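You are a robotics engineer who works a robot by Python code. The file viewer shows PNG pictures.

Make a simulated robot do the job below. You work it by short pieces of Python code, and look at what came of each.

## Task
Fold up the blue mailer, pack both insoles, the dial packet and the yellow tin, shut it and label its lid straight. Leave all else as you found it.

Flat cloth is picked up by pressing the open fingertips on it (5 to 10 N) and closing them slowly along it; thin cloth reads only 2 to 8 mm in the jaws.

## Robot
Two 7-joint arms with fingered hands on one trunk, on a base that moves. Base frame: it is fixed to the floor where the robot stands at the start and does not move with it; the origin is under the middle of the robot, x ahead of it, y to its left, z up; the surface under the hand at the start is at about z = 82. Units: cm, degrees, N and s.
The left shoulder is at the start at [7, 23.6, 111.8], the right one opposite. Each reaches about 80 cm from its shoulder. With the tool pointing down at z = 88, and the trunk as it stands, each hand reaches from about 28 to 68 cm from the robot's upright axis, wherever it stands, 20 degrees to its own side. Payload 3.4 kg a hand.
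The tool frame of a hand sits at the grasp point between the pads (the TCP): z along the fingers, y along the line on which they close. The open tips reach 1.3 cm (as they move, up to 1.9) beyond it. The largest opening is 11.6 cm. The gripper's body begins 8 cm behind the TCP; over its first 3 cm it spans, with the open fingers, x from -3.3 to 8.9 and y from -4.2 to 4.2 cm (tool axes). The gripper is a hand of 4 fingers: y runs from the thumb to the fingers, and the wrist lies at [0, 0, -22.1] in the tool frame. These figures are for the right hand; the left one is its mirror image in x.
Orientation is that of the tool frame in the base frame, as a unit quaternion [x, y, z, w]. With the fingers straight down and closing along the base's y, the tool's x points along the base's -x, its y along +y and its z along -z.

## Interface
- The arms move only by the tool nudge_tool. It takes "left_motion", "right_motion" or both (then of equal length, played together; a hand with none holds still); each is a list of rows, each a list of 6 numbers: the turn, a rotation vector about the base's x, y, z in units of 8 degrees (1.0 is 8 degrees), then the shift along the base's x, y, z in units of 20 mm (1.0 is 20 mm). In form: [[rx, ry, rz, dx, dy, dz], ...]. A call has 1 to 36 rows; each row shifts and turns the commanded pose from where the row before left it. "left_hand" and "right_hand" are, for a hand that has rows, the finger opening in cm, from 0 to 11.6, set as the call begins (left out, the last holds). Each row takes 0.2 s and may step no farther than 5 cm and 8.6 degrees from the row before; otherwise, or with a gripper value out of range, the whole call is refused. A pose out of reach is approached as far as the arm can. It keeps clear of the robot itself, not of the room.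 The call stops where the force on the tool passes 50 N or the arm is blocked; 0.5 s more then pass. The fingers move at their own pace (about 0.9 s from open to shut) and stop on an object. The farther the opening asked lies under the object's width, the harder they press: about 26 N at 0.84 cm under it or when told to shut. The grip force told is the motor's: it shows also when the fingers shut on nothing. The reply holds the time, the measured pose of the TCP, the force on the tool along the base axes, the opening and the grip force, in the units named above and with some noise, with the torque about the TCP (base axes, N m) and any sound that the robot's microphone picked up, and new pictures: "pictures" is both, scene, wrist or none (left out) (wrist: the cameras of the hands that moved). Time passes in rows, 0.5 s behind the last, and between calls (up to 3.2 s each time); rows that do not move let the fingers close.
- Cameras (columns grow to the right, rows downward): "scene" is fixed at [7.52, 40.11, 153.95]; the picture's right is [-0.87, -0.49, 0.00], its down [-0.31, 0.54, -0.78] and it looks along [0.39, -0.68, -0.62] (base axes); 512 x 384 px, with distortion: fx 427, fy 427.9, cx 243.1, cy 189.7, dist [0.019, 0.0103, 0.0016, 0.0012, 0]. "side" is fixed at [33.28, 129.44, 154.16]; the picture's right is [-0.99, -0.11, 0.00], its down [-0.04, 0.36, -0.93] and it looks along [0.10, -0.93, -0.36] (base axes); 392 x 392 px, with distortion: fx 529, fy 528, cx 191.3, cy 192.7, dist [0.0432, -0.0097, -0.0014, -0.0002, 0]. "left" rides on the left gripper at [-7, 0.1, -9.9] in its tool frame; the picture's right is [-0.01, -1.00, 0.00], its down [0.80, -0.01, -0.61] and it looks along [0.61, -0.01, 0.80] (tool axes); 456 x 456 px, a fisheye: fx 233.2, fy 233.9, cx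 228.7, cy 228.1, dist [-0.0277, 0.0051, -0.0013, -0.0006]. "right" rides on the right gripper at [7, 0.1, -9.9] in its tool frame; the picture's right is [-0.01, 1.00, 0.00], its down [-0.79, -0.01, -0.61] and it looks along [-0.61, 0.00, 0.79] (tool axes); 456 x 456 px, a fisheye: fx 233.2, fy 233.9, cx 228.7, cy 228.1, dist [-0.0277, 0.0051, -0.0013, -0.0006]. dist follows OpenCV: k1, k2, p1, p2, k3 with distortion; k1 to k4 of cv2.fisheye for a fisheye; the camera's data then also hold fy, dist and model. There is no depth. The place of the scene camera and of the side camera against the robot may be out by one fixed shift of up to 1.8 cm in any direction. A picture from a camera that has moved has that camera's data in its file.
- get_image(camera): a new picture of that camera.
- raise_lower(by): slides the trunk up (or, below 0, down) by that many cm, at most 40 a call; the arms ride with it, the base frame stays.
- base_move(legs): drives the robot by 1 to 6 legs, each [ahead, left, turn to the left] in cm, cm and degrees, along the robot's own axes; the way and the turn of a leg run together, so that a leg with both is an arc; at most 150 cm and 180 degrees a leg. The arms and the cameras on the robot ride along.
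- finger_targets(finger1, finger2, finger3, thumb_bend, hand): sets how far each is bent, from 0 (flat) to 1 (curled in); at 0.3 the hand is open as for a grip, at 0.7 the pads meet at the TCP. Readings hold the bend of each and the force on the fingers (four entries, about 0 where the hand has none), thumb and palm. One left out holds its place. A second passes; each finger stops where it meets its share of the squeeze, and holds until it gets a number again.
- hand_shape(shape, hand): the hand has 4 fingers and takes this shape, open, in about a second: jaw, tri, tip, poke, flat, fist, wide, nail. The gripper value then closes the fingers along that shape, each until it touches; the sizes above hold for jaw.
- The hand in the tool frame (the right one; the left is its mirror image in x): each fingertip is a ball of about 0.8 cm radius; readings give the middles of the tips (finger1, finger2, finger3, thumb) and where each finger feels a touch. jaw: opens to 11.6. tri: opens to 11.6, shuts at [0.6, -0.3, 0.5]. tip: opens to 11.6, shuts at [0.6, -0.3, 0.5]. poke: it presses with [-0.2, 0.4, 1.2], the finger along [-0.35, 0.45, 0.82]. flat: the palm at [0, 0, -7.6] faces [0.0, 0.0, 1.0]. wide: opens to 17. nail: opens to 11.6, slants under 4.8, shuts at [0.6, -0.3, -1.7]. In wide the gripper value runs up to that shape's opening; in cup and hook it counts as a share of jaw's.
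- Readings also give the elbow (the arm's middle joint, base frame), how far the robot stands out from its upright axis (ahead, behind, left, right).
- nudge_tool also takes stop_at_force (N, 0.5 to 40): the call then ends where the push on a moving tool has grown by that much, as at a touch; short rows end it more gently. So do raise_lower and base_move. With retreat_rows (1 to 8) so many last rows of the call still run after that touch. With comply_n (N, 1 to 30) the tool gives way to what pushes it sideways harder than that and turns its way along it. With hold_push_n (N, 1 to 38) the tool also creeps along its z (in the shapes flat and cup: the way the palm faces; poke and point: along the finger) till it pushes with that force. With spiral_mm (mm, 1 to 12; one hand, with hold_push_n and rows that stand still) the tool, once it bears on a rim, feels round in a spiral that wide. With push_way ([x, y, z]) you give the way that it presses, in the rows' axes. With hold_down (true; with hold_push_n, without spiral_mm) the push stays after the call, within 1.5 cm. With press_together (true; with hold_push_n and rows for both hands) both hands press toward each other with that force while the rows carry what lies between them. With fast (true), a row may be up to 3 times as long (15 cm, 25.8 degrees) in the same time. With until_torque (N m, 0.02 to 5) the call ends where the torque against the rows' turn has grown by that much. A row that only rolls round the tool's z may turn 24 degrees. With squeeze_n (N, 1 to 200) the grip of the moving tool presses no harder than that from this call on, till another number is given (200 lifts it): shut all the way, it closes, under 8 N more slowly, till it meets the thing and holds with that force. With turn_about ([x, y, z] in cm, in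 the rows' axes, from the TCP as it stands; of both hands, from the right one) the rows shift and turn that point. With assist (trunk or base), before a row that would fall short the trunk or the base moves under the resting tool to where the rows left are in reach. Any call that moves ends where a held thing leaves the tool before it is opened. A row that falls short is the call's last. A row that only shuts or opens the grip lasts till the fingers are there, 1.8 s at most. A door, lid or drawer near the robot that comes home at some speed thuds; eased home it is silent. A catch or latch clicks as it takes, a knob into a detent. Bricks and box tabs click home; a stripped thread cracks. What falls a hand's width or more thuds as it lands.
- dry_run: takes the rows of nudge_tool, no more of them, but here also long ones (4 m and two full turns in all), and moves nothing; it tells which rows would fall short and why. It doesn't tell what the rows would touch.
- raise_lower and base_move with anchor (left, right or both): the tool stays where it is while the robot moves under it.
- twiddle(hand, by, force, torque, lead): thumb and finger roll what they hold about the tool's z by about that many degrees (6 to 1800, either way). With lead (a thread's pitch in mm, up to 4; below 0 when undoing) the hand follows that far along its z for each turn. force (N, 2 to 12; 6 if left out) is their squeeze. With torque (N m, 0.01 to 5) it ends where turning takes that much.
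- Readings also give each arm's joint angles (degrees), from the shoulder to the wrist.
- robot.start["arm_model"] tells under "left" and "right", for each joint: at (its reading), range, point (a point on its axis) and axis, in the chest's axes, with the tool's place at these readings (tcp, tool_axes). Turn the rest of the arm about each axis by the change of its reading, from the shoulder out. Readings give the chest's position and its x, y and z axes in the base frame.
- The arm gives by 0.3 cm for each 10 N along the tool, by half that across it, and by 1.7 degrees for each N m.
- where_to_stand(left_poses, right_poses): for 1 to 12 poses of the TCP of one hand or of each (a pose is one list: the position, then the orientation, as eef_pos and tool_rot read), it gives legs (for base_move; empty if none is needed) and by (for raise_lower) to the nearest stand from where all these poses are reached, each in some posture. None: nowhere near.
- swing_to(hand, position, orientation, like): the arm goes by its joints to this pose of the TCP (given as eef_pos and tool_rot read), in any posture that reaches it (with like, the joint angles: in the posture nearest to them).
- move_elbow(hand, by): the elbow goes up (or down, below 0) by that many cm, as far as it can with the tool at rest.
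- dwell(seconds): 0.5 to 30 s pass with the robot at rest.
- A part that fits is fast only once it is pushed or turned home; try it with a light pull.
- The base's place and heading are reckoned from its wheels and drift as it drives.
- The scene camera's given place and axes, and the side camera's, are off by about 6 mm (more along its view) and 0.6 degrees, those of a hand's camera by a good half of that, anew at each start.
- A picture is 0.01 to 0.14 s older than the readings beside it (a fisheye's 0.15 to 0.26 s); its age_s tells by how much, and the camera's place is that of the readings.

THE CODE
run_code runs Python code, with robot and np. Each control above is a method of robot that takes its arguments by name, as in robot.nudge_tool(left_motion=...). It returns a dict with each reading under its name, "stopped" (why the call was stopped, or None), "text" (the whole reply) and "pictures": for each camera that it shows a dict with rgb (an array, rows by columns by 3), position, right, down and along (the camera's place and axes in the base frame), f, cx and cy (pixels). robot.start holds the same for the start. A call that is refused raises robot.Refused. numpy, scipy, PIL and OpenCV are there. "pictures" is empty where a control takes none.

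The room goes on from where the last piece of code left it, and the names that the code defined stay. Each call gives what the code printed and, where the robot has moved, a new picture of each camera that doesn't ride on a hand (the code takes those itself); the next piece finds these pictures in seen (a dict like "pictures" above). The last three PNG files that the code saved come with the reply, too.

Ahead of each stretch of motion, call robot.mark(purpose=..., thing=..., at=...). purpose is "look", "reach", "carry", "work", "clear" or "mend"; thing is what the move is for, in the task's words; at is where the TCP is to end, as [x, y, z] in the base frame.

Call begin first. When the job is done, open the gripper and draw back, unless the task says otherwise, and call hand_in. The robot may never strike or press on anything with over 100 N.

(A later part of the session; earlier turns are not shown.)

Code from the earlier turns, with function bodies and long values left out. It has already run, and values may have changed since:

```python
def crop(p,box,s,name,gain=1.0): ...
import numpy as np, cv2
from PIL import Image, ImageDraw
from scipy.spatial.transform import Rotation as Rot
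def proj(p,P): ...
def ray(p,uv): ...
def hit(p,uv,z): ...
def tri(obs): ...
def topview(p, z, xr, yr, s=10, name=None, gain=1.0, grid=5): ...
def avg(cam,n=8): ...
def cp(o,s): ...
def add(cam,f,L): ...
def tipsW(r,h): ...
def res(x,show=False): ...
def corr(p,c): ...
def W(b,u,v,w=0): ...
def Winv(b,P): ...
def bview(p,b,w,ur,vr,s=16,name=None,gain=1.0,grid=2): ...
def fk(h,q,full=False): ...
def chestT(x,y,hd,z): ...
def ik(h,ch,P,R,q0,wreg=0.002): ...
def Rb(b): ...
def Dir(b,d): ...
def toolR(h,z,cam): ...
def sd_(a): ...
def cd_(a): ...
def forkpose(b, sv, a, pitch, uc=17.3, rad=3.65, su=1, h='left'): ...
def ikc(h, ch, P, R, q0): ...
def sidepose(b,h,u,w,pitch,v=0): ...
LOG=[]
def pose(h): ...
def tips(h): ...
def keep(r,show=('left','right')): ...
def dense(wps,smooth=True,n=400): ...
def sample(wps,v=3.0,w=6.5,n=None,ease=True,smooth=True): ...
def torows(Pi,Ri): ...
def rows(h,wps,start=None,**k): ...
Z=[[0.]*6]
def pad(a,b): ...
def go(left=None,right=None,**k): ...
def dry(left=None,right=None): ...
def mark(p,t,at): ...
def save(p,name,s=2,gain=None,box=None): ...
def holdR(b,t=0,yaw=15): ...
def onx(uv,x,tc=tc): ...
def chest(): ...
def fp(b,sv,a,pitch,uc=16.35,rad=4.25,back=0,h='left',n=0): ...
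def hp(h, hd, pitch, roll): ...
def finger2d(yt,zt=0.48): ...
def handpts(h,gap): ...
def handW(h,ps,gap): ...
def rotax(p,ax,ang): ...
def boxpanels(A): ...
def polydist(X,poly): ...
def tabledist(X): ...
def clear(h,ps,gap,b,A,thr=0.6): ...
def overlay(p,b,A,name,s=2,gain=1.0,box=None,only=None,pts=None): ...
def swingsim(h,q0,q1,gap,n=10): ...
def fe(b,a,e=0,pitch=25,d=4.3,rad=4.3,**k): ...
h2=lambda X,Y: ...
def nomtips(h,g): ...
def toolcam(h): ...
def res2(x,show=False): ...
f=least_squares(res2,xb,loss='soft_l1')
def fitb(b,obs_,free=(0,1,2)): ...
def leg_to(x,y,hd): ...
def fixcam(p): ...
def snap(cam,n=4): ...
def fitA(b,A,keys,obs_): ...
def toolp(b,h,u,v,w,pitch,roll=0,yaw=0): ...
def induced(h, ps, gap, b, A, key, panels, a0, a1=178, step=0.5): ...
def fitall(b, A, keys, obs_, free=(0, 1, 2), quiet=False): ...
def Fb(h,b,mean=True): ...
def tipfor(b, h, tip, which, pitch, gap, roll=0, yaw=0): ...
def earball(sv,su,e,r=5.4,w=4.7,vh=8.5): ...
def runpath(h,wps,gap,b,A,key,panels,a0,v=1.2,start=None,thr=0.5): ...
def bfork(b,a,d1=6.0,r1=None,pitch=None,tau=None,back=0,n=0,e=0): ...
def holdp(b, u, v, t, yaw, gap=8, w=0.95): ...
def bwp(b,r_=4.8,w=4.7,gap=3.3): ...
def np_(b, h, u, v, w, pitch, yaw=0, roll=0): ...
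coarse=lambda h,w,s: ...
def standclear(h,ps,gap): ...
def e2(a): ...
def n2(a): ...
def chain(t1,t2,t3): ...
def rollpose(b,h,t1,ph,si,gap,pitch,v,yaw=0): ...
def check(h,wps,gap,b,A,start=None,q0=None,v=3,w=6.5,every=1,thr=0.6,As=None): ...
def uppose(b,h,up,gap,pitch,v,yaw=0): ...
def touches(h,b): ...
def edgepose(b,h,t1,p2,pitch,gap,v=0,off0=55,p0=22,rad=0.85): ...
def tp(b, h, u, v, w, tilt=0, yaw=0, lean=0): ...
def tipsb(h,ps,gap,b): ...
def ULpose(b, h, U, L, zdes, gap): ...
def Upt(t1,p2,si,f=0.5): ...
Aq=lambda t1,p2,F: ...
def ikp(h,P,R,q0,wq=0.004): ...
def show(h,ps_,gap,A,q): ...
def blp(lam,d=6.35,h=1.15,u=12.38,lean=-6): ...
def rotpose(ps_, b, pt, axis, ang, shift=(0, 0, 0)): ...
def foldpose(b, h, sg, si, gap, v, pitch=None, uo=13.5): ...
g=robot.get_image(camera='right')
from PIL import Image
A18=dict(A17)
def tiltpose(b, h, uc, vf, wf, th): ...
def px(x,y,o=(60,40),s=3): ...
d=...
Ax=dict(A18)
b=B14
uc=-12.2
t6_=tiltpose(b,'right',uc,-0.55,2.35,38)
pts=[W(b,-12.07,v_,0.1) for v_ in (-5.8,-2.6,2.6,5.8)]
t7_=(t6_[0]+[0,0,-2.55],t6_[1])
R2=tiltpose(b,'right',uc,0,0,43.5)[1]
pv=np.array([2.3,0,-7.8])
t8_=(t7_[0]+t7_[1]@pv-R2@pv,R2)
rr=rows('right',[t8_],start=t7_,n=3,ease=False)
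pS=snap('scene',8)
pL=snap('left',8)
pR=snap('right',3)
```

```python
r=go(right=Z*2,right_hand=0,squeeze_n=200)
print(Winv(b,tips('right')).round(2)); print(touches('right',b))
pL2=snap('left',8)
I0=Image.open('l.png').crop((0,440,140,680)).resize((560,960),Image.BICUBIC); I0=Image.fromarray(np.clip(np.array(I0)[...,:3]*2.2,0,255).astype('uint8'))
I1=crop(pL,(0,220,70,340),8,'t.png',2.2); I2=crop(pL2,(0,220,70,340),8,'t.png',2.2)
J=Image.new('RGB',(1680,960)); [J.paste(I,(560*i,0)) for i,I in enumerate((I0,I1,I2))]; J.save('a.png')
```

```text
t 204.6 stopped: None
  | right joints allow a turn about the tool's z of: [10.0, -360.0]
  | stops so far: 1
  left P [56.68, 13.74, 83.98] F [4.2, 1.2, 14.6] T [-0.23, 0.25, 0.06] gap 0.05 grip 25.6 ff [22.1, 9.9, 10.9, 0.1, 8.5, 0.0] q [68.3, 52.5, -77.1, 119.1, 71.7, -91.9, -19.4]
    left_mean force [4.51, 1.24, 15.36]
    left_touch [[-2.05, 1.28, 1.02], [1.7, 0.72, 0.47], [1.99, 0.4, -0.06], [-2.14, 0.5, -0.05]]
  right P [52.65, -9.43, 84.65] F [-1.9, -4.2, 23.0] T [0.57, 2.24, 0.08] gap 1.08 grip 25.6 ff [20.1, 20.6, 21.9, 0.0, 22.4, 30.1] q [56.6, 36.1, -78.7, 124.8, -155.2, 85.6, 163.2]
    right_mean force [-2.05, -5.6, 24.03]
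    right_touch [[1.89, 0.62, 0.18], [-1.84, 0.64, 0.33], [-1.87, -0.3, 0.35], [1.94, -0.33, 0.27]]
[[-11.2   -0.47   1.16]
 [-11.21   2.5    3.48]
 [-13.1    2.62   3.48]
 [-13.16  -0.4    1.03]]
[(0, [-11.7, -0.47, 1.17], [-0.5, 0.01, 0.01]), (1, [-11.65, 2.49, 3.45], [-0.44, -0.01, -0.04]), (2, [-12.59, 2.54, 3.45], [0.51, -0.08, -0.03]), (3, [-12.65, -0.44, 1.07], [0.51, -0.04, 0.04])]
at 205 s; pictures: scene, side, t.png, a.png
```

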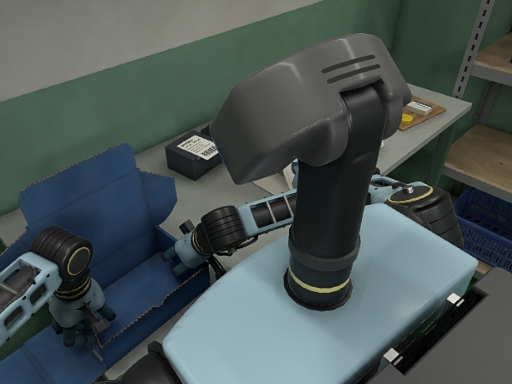

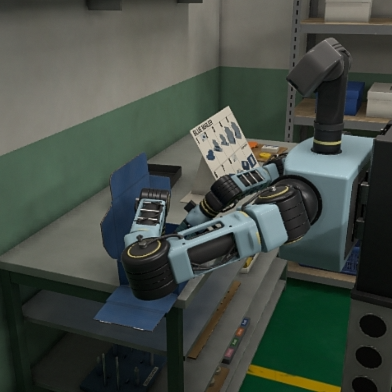

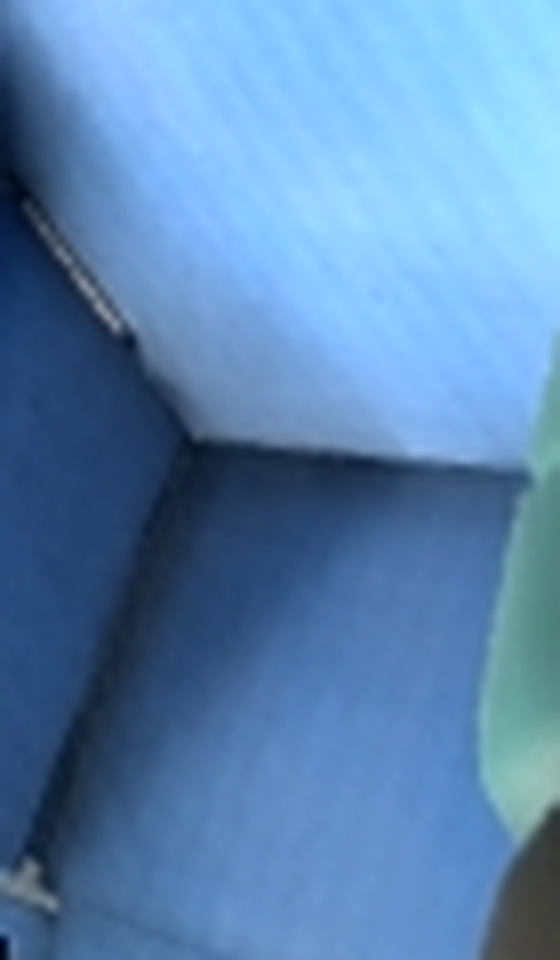

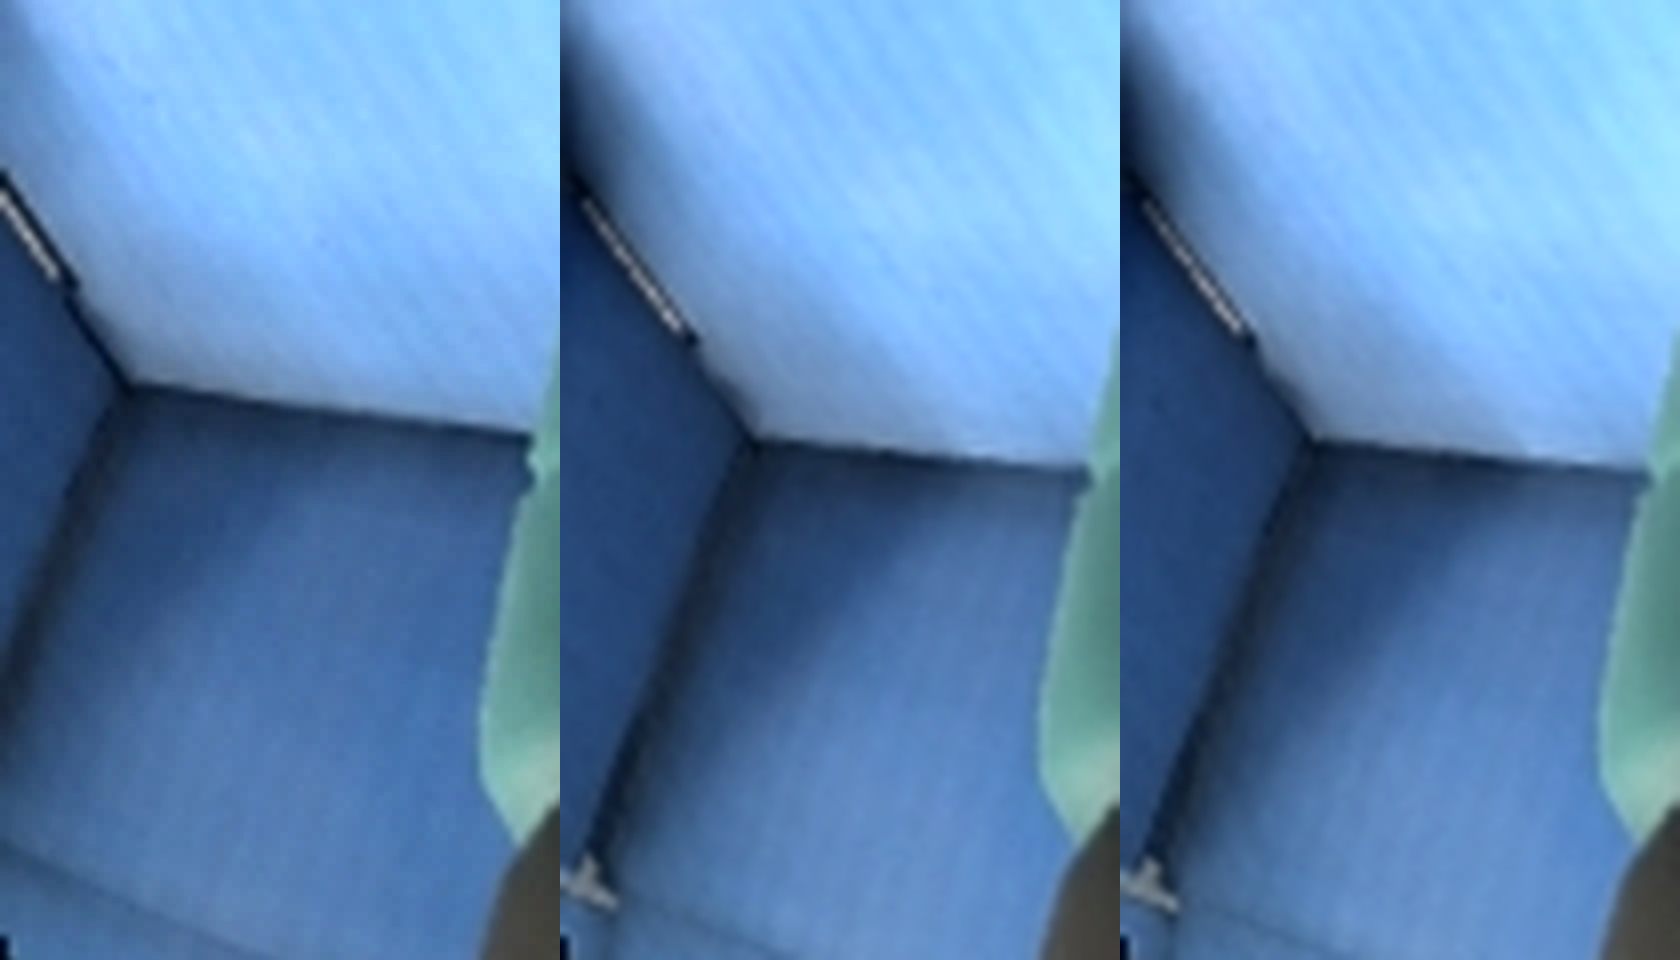

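```python
from scipy.ndimage import map_coordinates
import matplotlib; matplotlib.use('Agg'); import matplotlib.pyplot as plt
def prof(rgb,p0,p1,half=5,s=1):
    p0=np.array(p0,float);p1=np.array(p1,float); e=(p1-p0)/np.linalg.norm(p1-p0); n=np.array([e[1],-e[0]])
    d=np.arange(-half,half+.01,0.1); out=[]
    for c in range(3):
        acc=0
        for f in np.linspace(0,1,25):
            X=p0+(p1-p0)*f+d[:,None]*n; acc=acc+map_coordinates(rgb[...,c].astype(float),[(X[:,1]+.5)*s-.5,(X[:,0]+.5)*s-.5],order=3,mode='nearest')
        out.append(acc/25)
    return d,np.array(out)
old=np.array(Image.open('l.png'))[...,:3]
f=lambda x,y:(x/8-.5,220+y/8-.5)
pL2=snap('left',12)
fig,ax=plt.subplots(1,3,figsize=(16,5))
for a,(p0,p1),(q0,q1) in ((ax[0],(f(10,210),f(48,268)),(f(45,228),f(105,312))),(ax[1],(f(78,315),f(112,365)),(f(145,372),f(180,422)))):
    d,o=prof(old,p0,p1,s=2); d,n_=prof(pL2['rgb'],q0,q1)
    for c,col in enumerate('rgb'): a.plot(d,o[c],col+'--'); a.plot(d,n_[c],col)
    a.grid()
pS=snap('scene',12)
g=lambda x,y:(145+x/12-.5,210+y/12-.5)
d,n_=prof(pS['rgb'],g(200,250),g(340,350),half=6)
for c,col in enumerate('rgb'): ax[2].plot(d,n_[c],col)
ax[2].grid(); plt.savefig('a.png')
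pR=snap('right',12); crop(pR,(180,330,330,440),7,'b.png',5)
for L_ in LOG[-4:]:
    P_=np.array(L_['right_eef_pos']); R_=Rot.from_quat(L_['right_tool_rot']).as_matrix()
    print(L_['clock'],[Winv(b,P_+R_@np.array(x)).round(2) for x in ([1.9,0,-7.6],[2.2,0,-8],[3.3,0,-9])],'y axis',(Winv(b,P_+R_[:,1])-Winv(b,P_)).round(3))
```

```text
Traceback (most recent call last):
  File "code136", line 3, in <module>
    import matplotlib; matplotlib.use('Agg'); import matplotlib.pyplot as plt
    ^^^^^^^^^^^^^^^^^
ModuleNotFoundError: No module named 'matplotlib'
at 205 s; pictures: none, as the robot has not moved
```

```python
from scipy.ndimage import map_coordinates
def prof(rgb,p0,p1,half=5,s=1):
    p0=np.array(p0,float);p1=np.array(p1,float); e=(p1-p0)/np.linalg.norm(p1-p0); n=np.array([e[1],-e[0]])
    d=np.arange(-half,half+.01,0.1); out=[]
    for c in range(3):
        acc=0; ch_=rgb[...,c].astype(float)
        X=p0+(p1-p0)*np.linspace(0,1,25)[:,None,None]+d[None,:,None]*n
        out.append(map_coordinates(ch_,[(X[...,1]+.5)*s-.5,(X[...,0]+.5)*s-.5],order=3,mode='nearest').mean(0))
    return d,np.array(out)
def plots(L,name,ymax=120):
    J=Image.new('RGB',(600*len(L),500),'white'); D=ImageDraw.Draw(J)
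    for i,cur in enumerate(L):
        h=cur[0][0][-1]; X=lambda d:600*i+20+(d+h)/(2*h)*560; Y=lambda y:490-y/ymax*480
        for k in range(-int(h),int(h)+1): D.line([X(k),0,X(k),500],fill=(220,220,220))
        for k in range(0,ymax,20): D.line([X(-h),Y(k),X(h),Y(k)],fill=(220,220,220))
        for j,(d,o) in enumerate(cur):
            for c,col in enumerate(((255,0,0),(0,160,0),(0,0,255))): D.line([(X(a),Y(y)) for a,y in zip(d,o[c])],fill=col,width=1+2*j)
    J.save(name)
old=np.array(Image.open('l.png'))[...,:3]
f=lambda x,y:(x/8-.5,220+y/8-.5)
pL2=snap('left',12); pS=snap('scene',12)
g=lambda x,y:(145+x/12-.5,210+y/12-.5)
plots([[prof(old,f(10,210),f(48,268),s=2),prof(pL2['rgb'],f(45,228),f(105,312))],[prof(old,f(78,315),f(112,365),s=2),prof(pL2['rgb'],f(145,372),f(180,422))],[prof(pS['rgb'],g(200,250),g(340,350),half=6)]],'a.png')
pR=snap('right',12); crop(pR,(180,330,330,440),7,'b.png',5)
for L_ in LOG[-4:]:
    P_=np.array(L_['right_eef_pos']); R_=Rot.from_quat(L_['right_tool_rot']).as_matrix()
    print(L_['clock'],[Winv(b,P_+R_@np.array(x)).round(2) for x in ([1.9,0,-7.6],[2.2,0,-8],[3.3,0,-9])],'y axis',(Winv(b,P_+R_[:,1])-Winv(b,P_)).round(3))
```

```text
201.3 [array([-12.38,  -5.55,   7.51]), array([-12.38,  -6.03,   7.63]), array([-12.38,  -7.52,   7.73])] y axis [ 1.    -0.003  0.   ]
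202.8 [array([-12.29,  -5.38,   7.22]), array([-12.29,  -5.86,   7.35]), array([-12.3 ,  -7.35,   7.46])] y axis [ 1.    -0.006  0.008]
203.9 [array([-12.37,  -5.48,   7.16]), array([-12.38,  -5.97,   7.27]), array([-12.39,  -7.46,   7.33])] y axis [ 1.    -0.011  0.002]
204.6 [array([-12.4 ,  -5.45,   7.14]), array([-12.4 ,  -5.94,   7.25]), array([-12.42,  -7.42,   7.32])] y axis [ 1.    -0.012  0.003]
at 205 s; pictures: a.png, b.png
```

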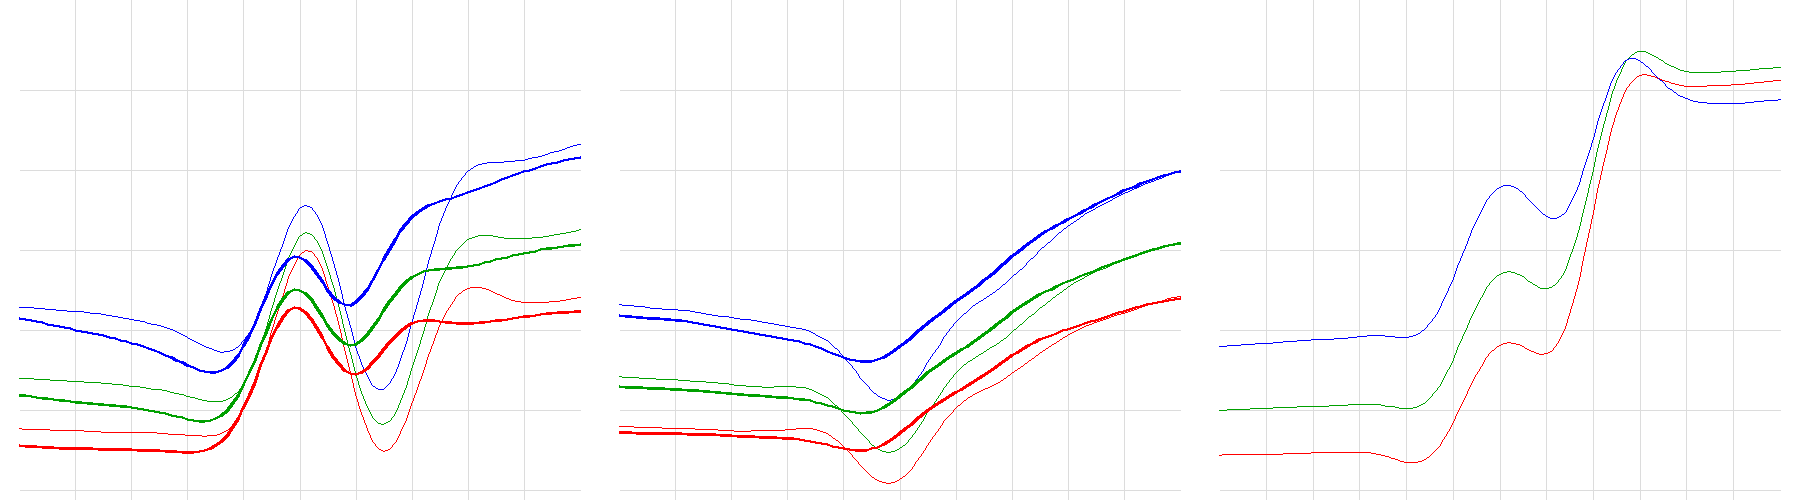

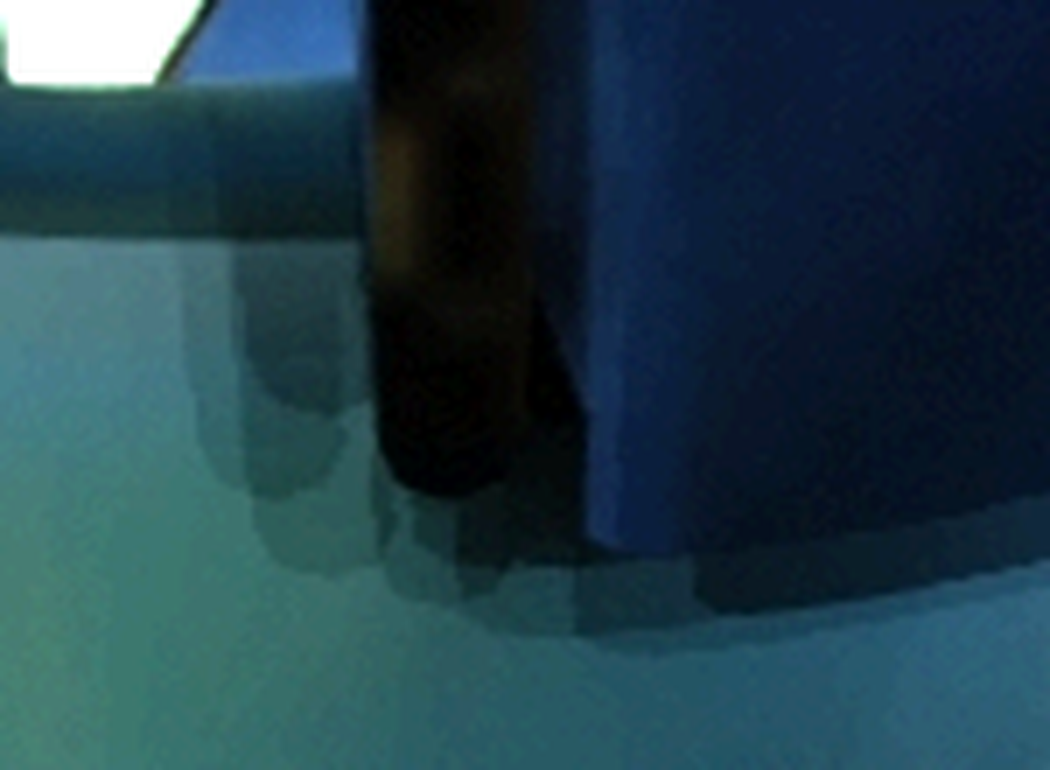

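```python
PL,RL=pose('left'); print(Winv(b,PL).round(2), Winv(b,tips('left')).round(2))
mark('work','blue mailer, right tabs',PL+[0,0,1.2])
r=go(left=Z+[[0,0,0,0,0,0.28]]*3,right=Z*4,left_hand=1.2,right_hand=0,squeeze_n=6)
print(Winv(b,tips('left')).round(2)); print(touches('left',b)); print(Winv(b,tips('right')).round(2))
pL3=snap('left',8); pR=snap('right',6)
save(pL3,'a.png',2,1.3); crop(pR,(130,0,400,456),3,'b.png',3.5); crop(pL3,(0,200,90,340),8,'c.png',2.2)
```

```text
[11.19 -0.13  1.85] [[ 9.87 -2.01  1.1 ]
 [ 9.93  1.75  1.58]
 [11.26  1.72  2.03]
 [11.41 -2.12  1.86]]
t 207.2 stopped: None
  | left joints allow a turn about the tool's z of: [150.0, -200.0]
  | right joints allow a turn about the tool's z of: [10.0, -360.0]
  | stops so far: 1
  left P [56.76, 13.71, 84.95] F [-0.2, 0.5, 0.3] T [0.0, -0.02, -0.01] gap 1.0 grip 0.0 ff [1.1, 0.4, 0.8, 0.1, 1.3, 0.0] q [69.4, 52.1, -76.3, 119.5, 72.7, -93.8, -19.2]
    left_touch [[-1.7, 0.75, 0.49], [1.55, 0.7, 0.51], [2.03, 0.26, 0.03], [-2.1, 0.28, -0.02]]
  right P [52.64, -9.4, 84.72] F [-2.1, -5.4, 25.7] T [0.63, 2.2, 0.22] gap 1.03 grip 5.8 ff [3.5, 3.6, 4.6, 0.0, 4.2, 26.5] q [56.5, 36.2, -78.7, 125.1, -155.7, 85.4, 163.4]
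    right_touch [[1.91, 0.74, 0.4], [-1.89, 0.71, 0.35], [-1.93, -0.31, 0.45], [1.92, -0.26, 0.37]]
[[ 9.88 -1.93  2.06]
 [ 9.63  1.82  2.41]
 [11.53  1.85  2.99]
 [11.59 -1.99  2.72]]
[(0, [10.55, -1.75, 2.17], [0.68, 0.19, 0.11]), (1, [10.39, 1.49, 2.41], [0.76, -0.33, 0.0]), (2, [10.79, 1.96, 2.95], [-0.75, 0.11, -0.04]), (3, [11.03, -2.16, 2.66], [-0.56, -0.16, -0.06])]
[[-11.    -0.36   1.21]
 [-10.95   2.49   3.6 ]
 [-13.2    2.54   3.45]
 [-13.2   -0.39   1.12]]
at 207 s; pictures: scene, side, a.png, b.png, c.png
```

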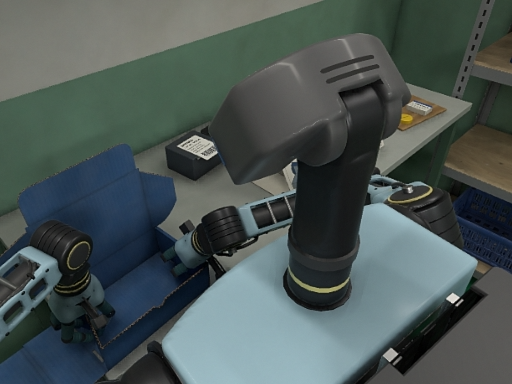

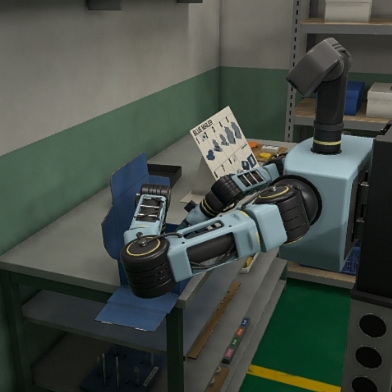

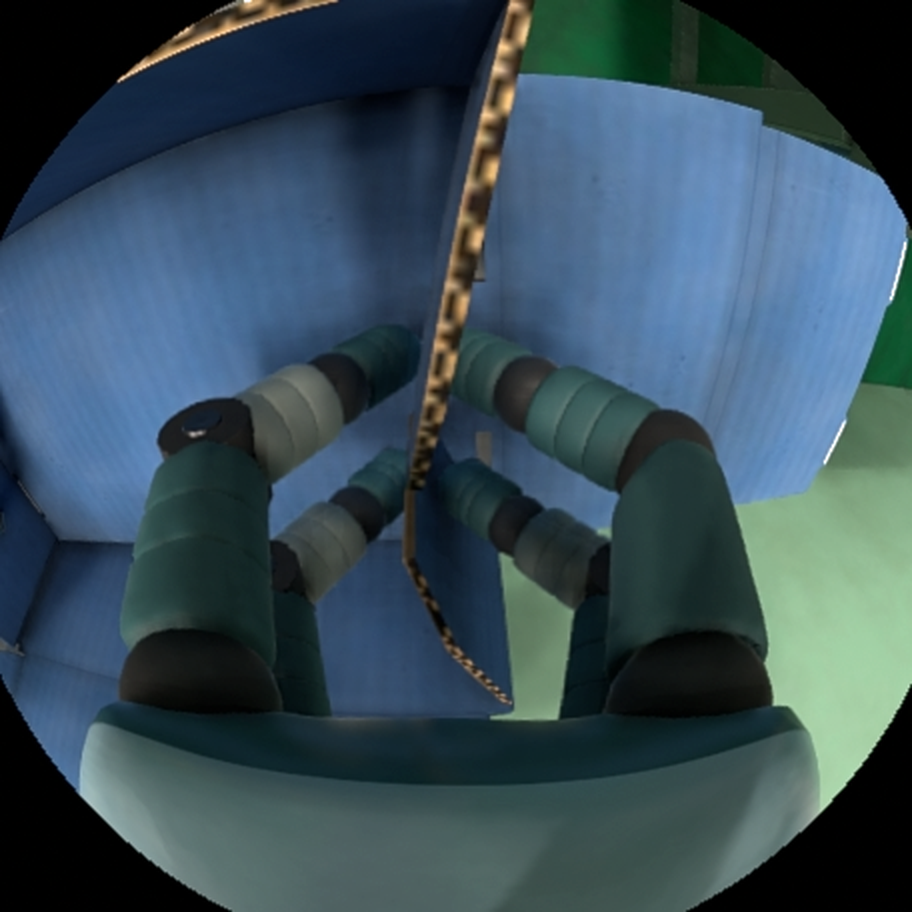

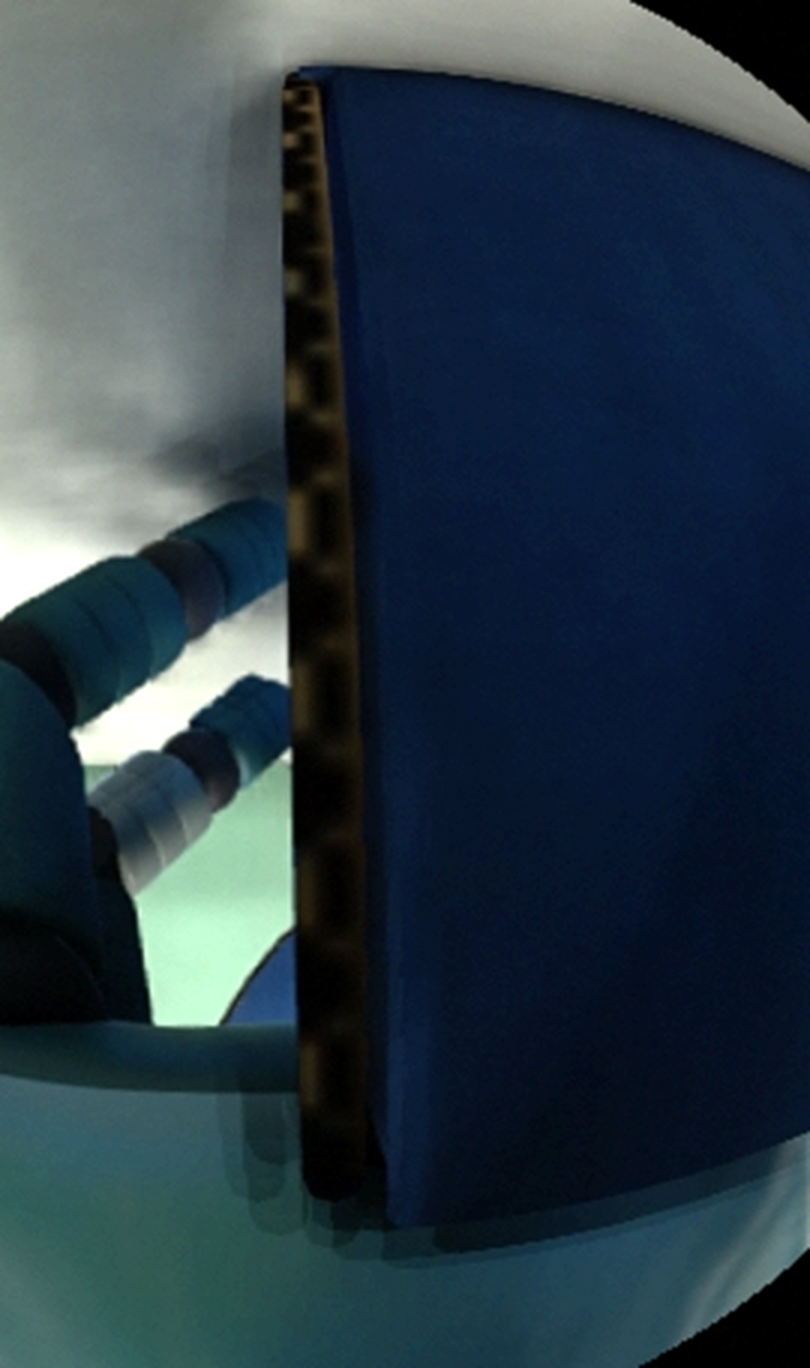

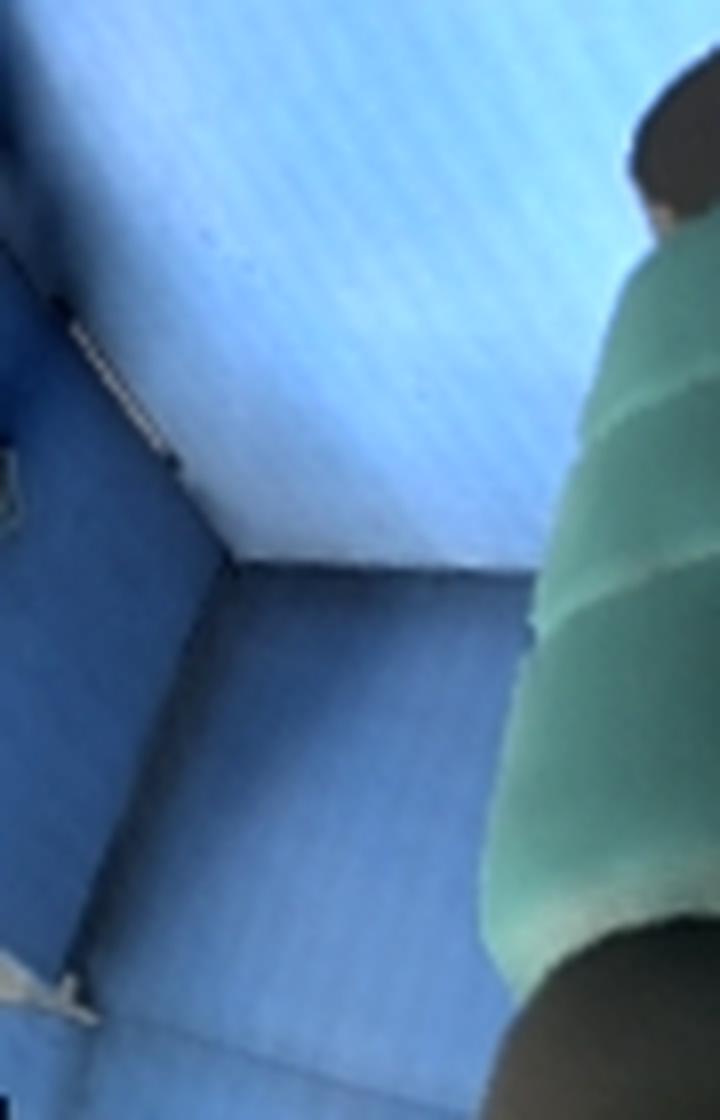

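```python
Ax=dict(A18); Ax.update(F=87,B=87,eFL=103,eBL=103,sR=90,iR=90,eFR=90,eBR=90,lid=0)
pts=[W(b,s_*12.07,v_,0.1) for v_ in (-5.8,-2.6,2.6,5.8) for s_ in (1,-1)]
overlay(pL3,b,Ax,'a.png',4,1.4,(0,0,300,380),only=('F','B','eFL','eBL','base','iR','oL'),pts=pts)
crop(pL3,(200,100,280,290),8,'b.png',1.5)
print(Winv(b,pL3['position']))
```

```text
[11.53135877 -7.46604295 11.56781835]
at 207 s; pictures: a.png, b.png
```

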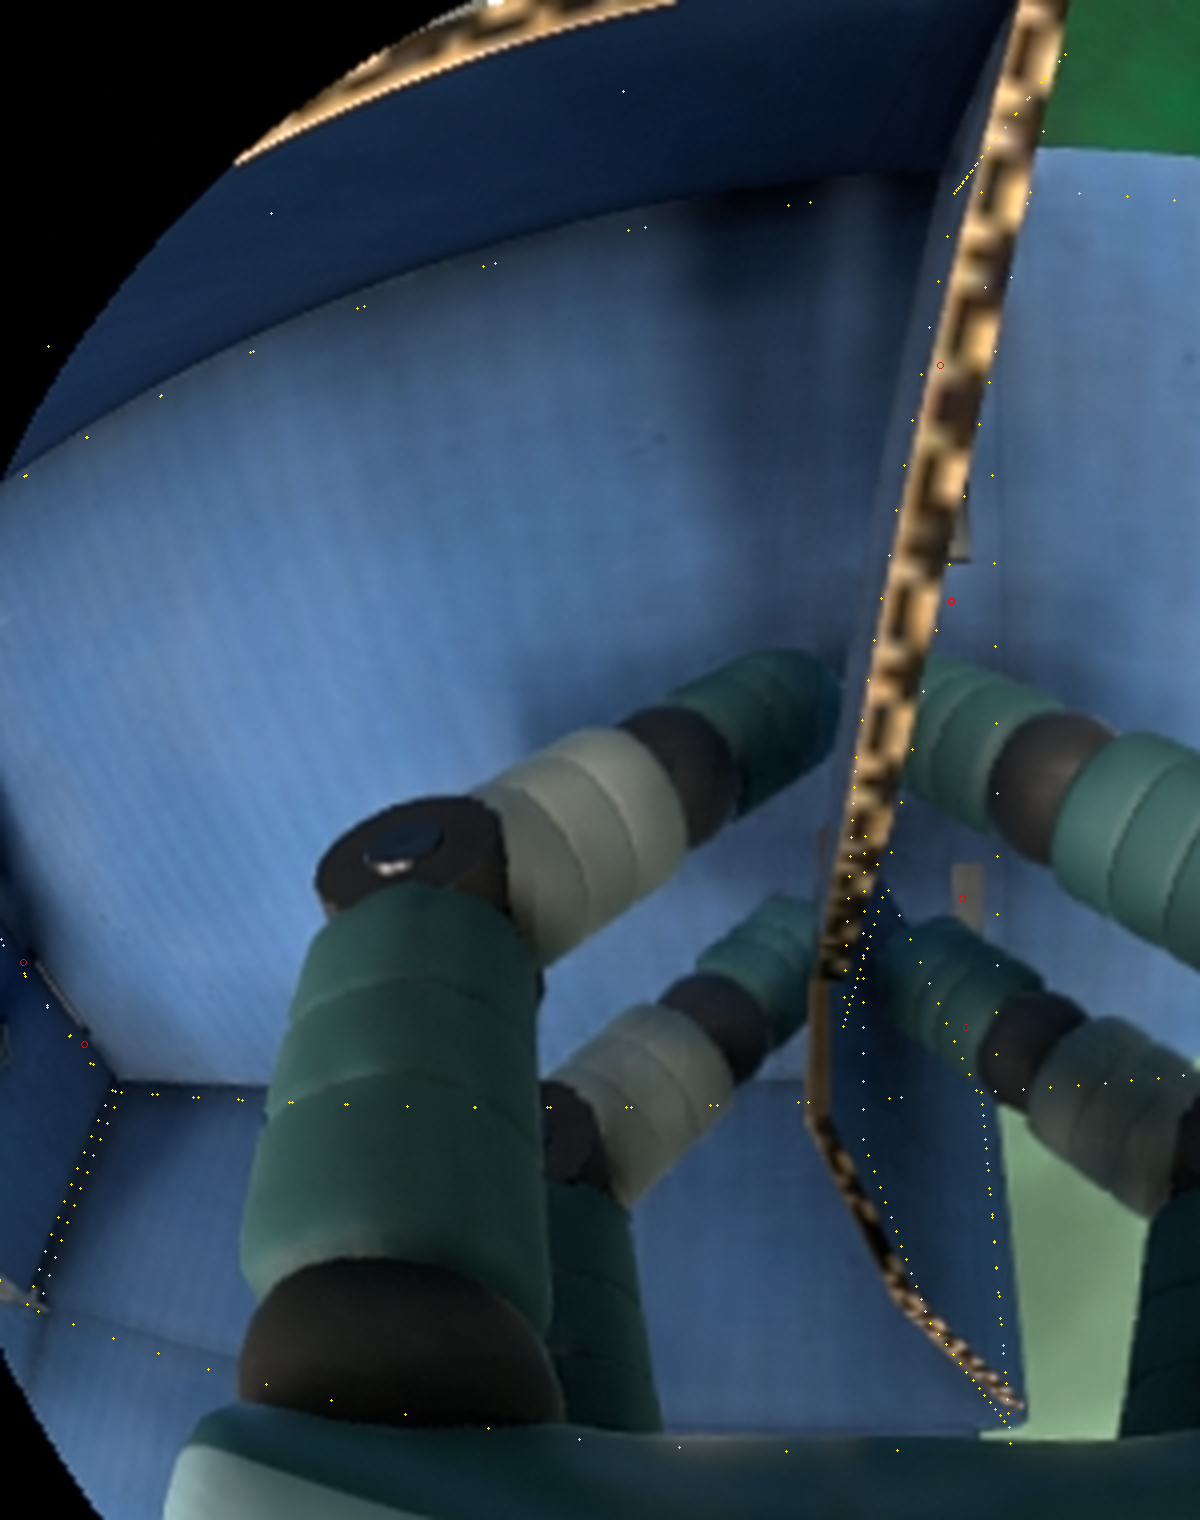

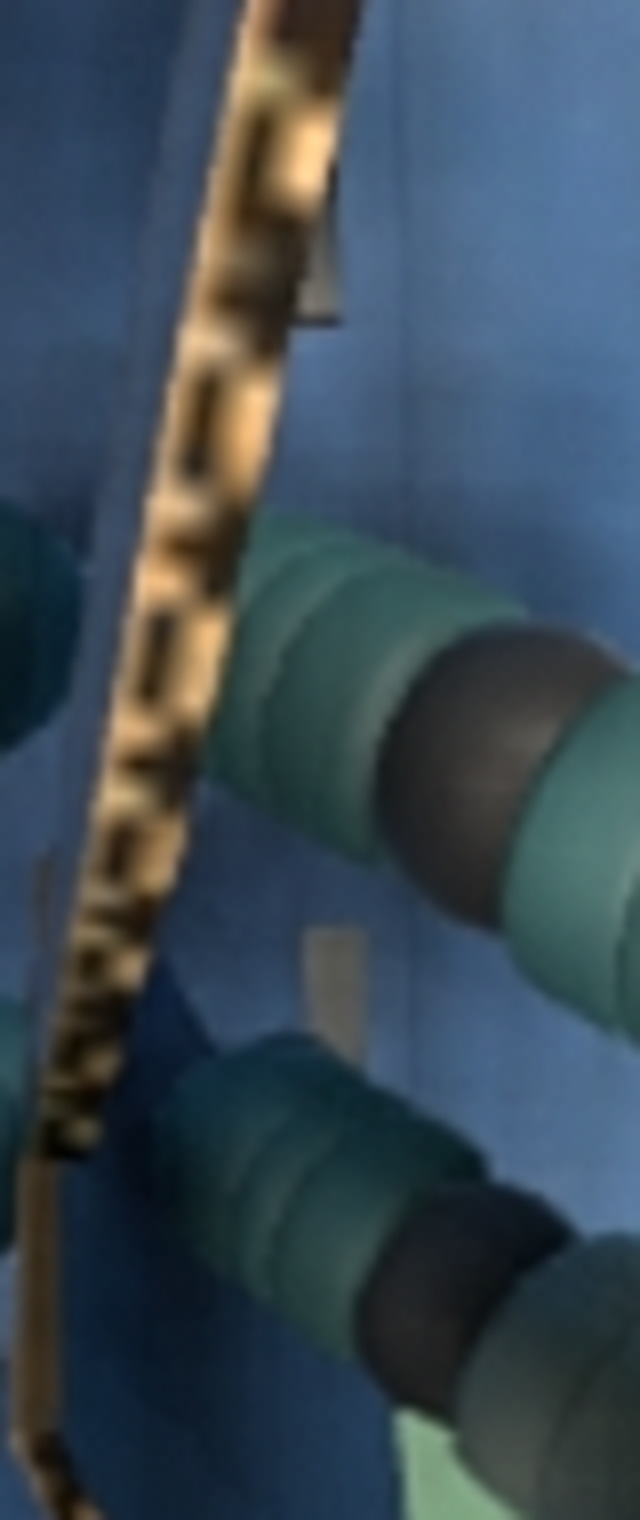

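```python
q4=lambda x,y:(x/4-.5,y/4-.5)
def hb(p,uv,w): return Winv(b,hit(p,uv,b[3]+w)).round(2)
for nm,pp,w in (('Fb',(940,172),.1),('Fb',(690,200),.1),('Fb',(300,305),.1),('Fb',(60,440),.1),('flap edge',(1040,148),.1),('Ft',(237,163),7.2),('Ft',(400,75),7.2),('Ft',(672,3),7.2),('Bb',(790,1080),.1),('Bb',(200,1085),.1),('Bb',(120,1080),.1),('Bt',(1028,1437),7.35),('Bt',(980,1432),7.35),('Bt',(230,1358),7.35),('Bt',(100,1320),7.35),('slotF',(970,562),.1),('slotB',(951,864),.1),('slotB',(983,863),.1),('crease',(1003,562),.1),('crease',(1006,900),.1)):
    print(nm,hb(pL3,q4(*pp),w))
for nm,pp in (('FLtip',(830,978)),('BLtip',(817,1120)),('BLknee',(897,1295)),('BLroot',(1020,1405))):
    print(nm,[hb(pL3,q4(*pp),w) for w in (5.4,5.8,6.2,6.7,7.1,7.4)])
```

```text
Fb [12.19 -8.27  0.1 ]
Fb [ 9.34 -8.24  0.1 ]
Fb [ 3.93 -8.36  0.1 ]
Fb [-1.55 -8.22  0.1 ]
flap edge [13.34 -8.58  0.1 ]
Ft [ 8.38 -8.77  7.2 ]
Ft [ 9.39 -8.84  7.2 ]
Ft [10.7 -8.8  7.2]
Bb [8.52 7.1  0.1 ]
Bb [-7.82  7.31  0.1 ]
Bb [-11.64   7.29   0.1 ]
Bt [12.62  7.98  7.35]
Bt [11.83  7.43  7.35]
Bt [-2.78  6.97  7.35]
Bt [-7.59  7.04  7.35]
slotF [12.33 -3.16  0.1 ]
slotB [11.9   1.85  0.1 ]
slotB [12.41  1.87  0.1 ]
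crease [12.76 -3.14  0.1 ]
crease [12.78  2.68  0.1 ]
FLtip [array([10.54, -1.16,  5.4 ]), array([10.6 , -1.57,  5.8 ]), array([10.67, -1.98,  6.2 ]), array([10.75, -2.49,  6.7 ]), array([10.81, -2.9 ,  7.1 ]), array([10.86, -3.21,  7.4 ])]
BLtip [array([10.1 ,  1.13,  5.4 ]), array([10.2 ,  0.57,  5.8 ]), array([1.029e+01, 1.000e-02, 6.200e+00]), array([10.4 , -0.68,  6.7 ]), array([10.5 , -1.24,  7.1 ]), array([10.57, -1.66,  7.4 ])]
BLknee [array([10.66,  5.99,  5.4 ]), array([10.71,  5.11,  5.8 ]), array([10.77,  4.24,  6.2 ]), array([10.84,  3.15,  6.7 ]), array([10.9 ,  2.28,  7.1 ]), array([10.94,  1.62,  7.4 ])]
BLroot [array([12.82, 12.32,  5.4 ]), array([12.73, 11.04,  5.8 ]), array([12.65,  9.75,  6.2 ]), array([12.55,  8.15,  6.7 ]), array([12.46,  6.87,  7.1 ]), array([12.4,  5.9,  7.4])]
at 207 s; pictures: none, as the robot has not moved
```

```python
PL,RL=pose('left')
mark('work','blue mailer, front and back walls',PL+[0,0,-0.9])
r=go(left=Z+[[0,0,0,0,0,-0.11]]*4,left_hand=0,squeeze_n=200)
print(Winv(b,tips('left')).round(2)); print(touches('left',b)); print(Winv(b,tips('right')).round(2))
pL3=snap('left',8); pR=snap('right',6)
overlay(pL3,b,Ax,'a.png',3,1.4,(0,0,300,380),only=('F','B','base'),pts=pts); crop(pR,(130,0,400,456),3,'b.png',3.5); crop(pL3,(0,200,90,340),8,'c.png',2.2)
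```

```text
t 209.0 stopped: None
  | left joints allow a turn about the tool's z of: [150.0, -200.0]
  | stops so far: 1
  left P [56.63, 13.51, 84.45] F [-0.3, -1.4, 12.5] T [-0.19, -0.01, 0.05] gap 0.95 grip 26.3 ff [21.3, 23.6, 26.0, 0.1, 22.2, 0.0] q [68.8, 52.0, -76.6, 119.4, 71.8, -92.9, -19.0]
    left_touch [[-1.81, 0.32, 0.31], [1.66, 0.43, 0.3], [2.0, -0.03, 0.02], [-1.9, 0.06, 0.21]]
  right P [52.63, -9.42, 84.72] F [0.0, -3.2, 25.1] T [0.56, 2.23, 0.13] gap 1.02 grip 6.6 ff [4.2, 3.6, 4.5, 0.0, 4.0, 25.9] q [56.5, 36.1, -78.7, 124.9, -155.7, 85.5, 163.5]
    right_touch [[1.96, 0.84, 0.58], [-1.9, 0.71, 0.33], [-1.87, -0.28, 0.45], [1.91, -0.34, 0.4]]
[[10.27 -2.11  1.94]
 [10.09  1.74  2.21]
 [11.4   1.76  2.44]
 [11.55 -1.94  2.06]]
[(0, [10.76, -1.92, 1.84], [0.49, 0.18, -0.09]), (1, [10.42, 1.52, 2.16], [0.33, -0.22, -0.05]), (2, [10.85, 1.86, 2.48], [-0.55, 0.1, 0.04]), (3, [11.03, -2.01, 1.94], [-0.52, -0.07, -0.12])]
[[-11.02  -0.35   1.21]
 [-10.98   2.49   3.61]
 [-13.23   2.53   3.46]
 [-13.22  -0.4    1.12]]
at 209 s; pictures: scene, side, a.png, b.png, c.png
```

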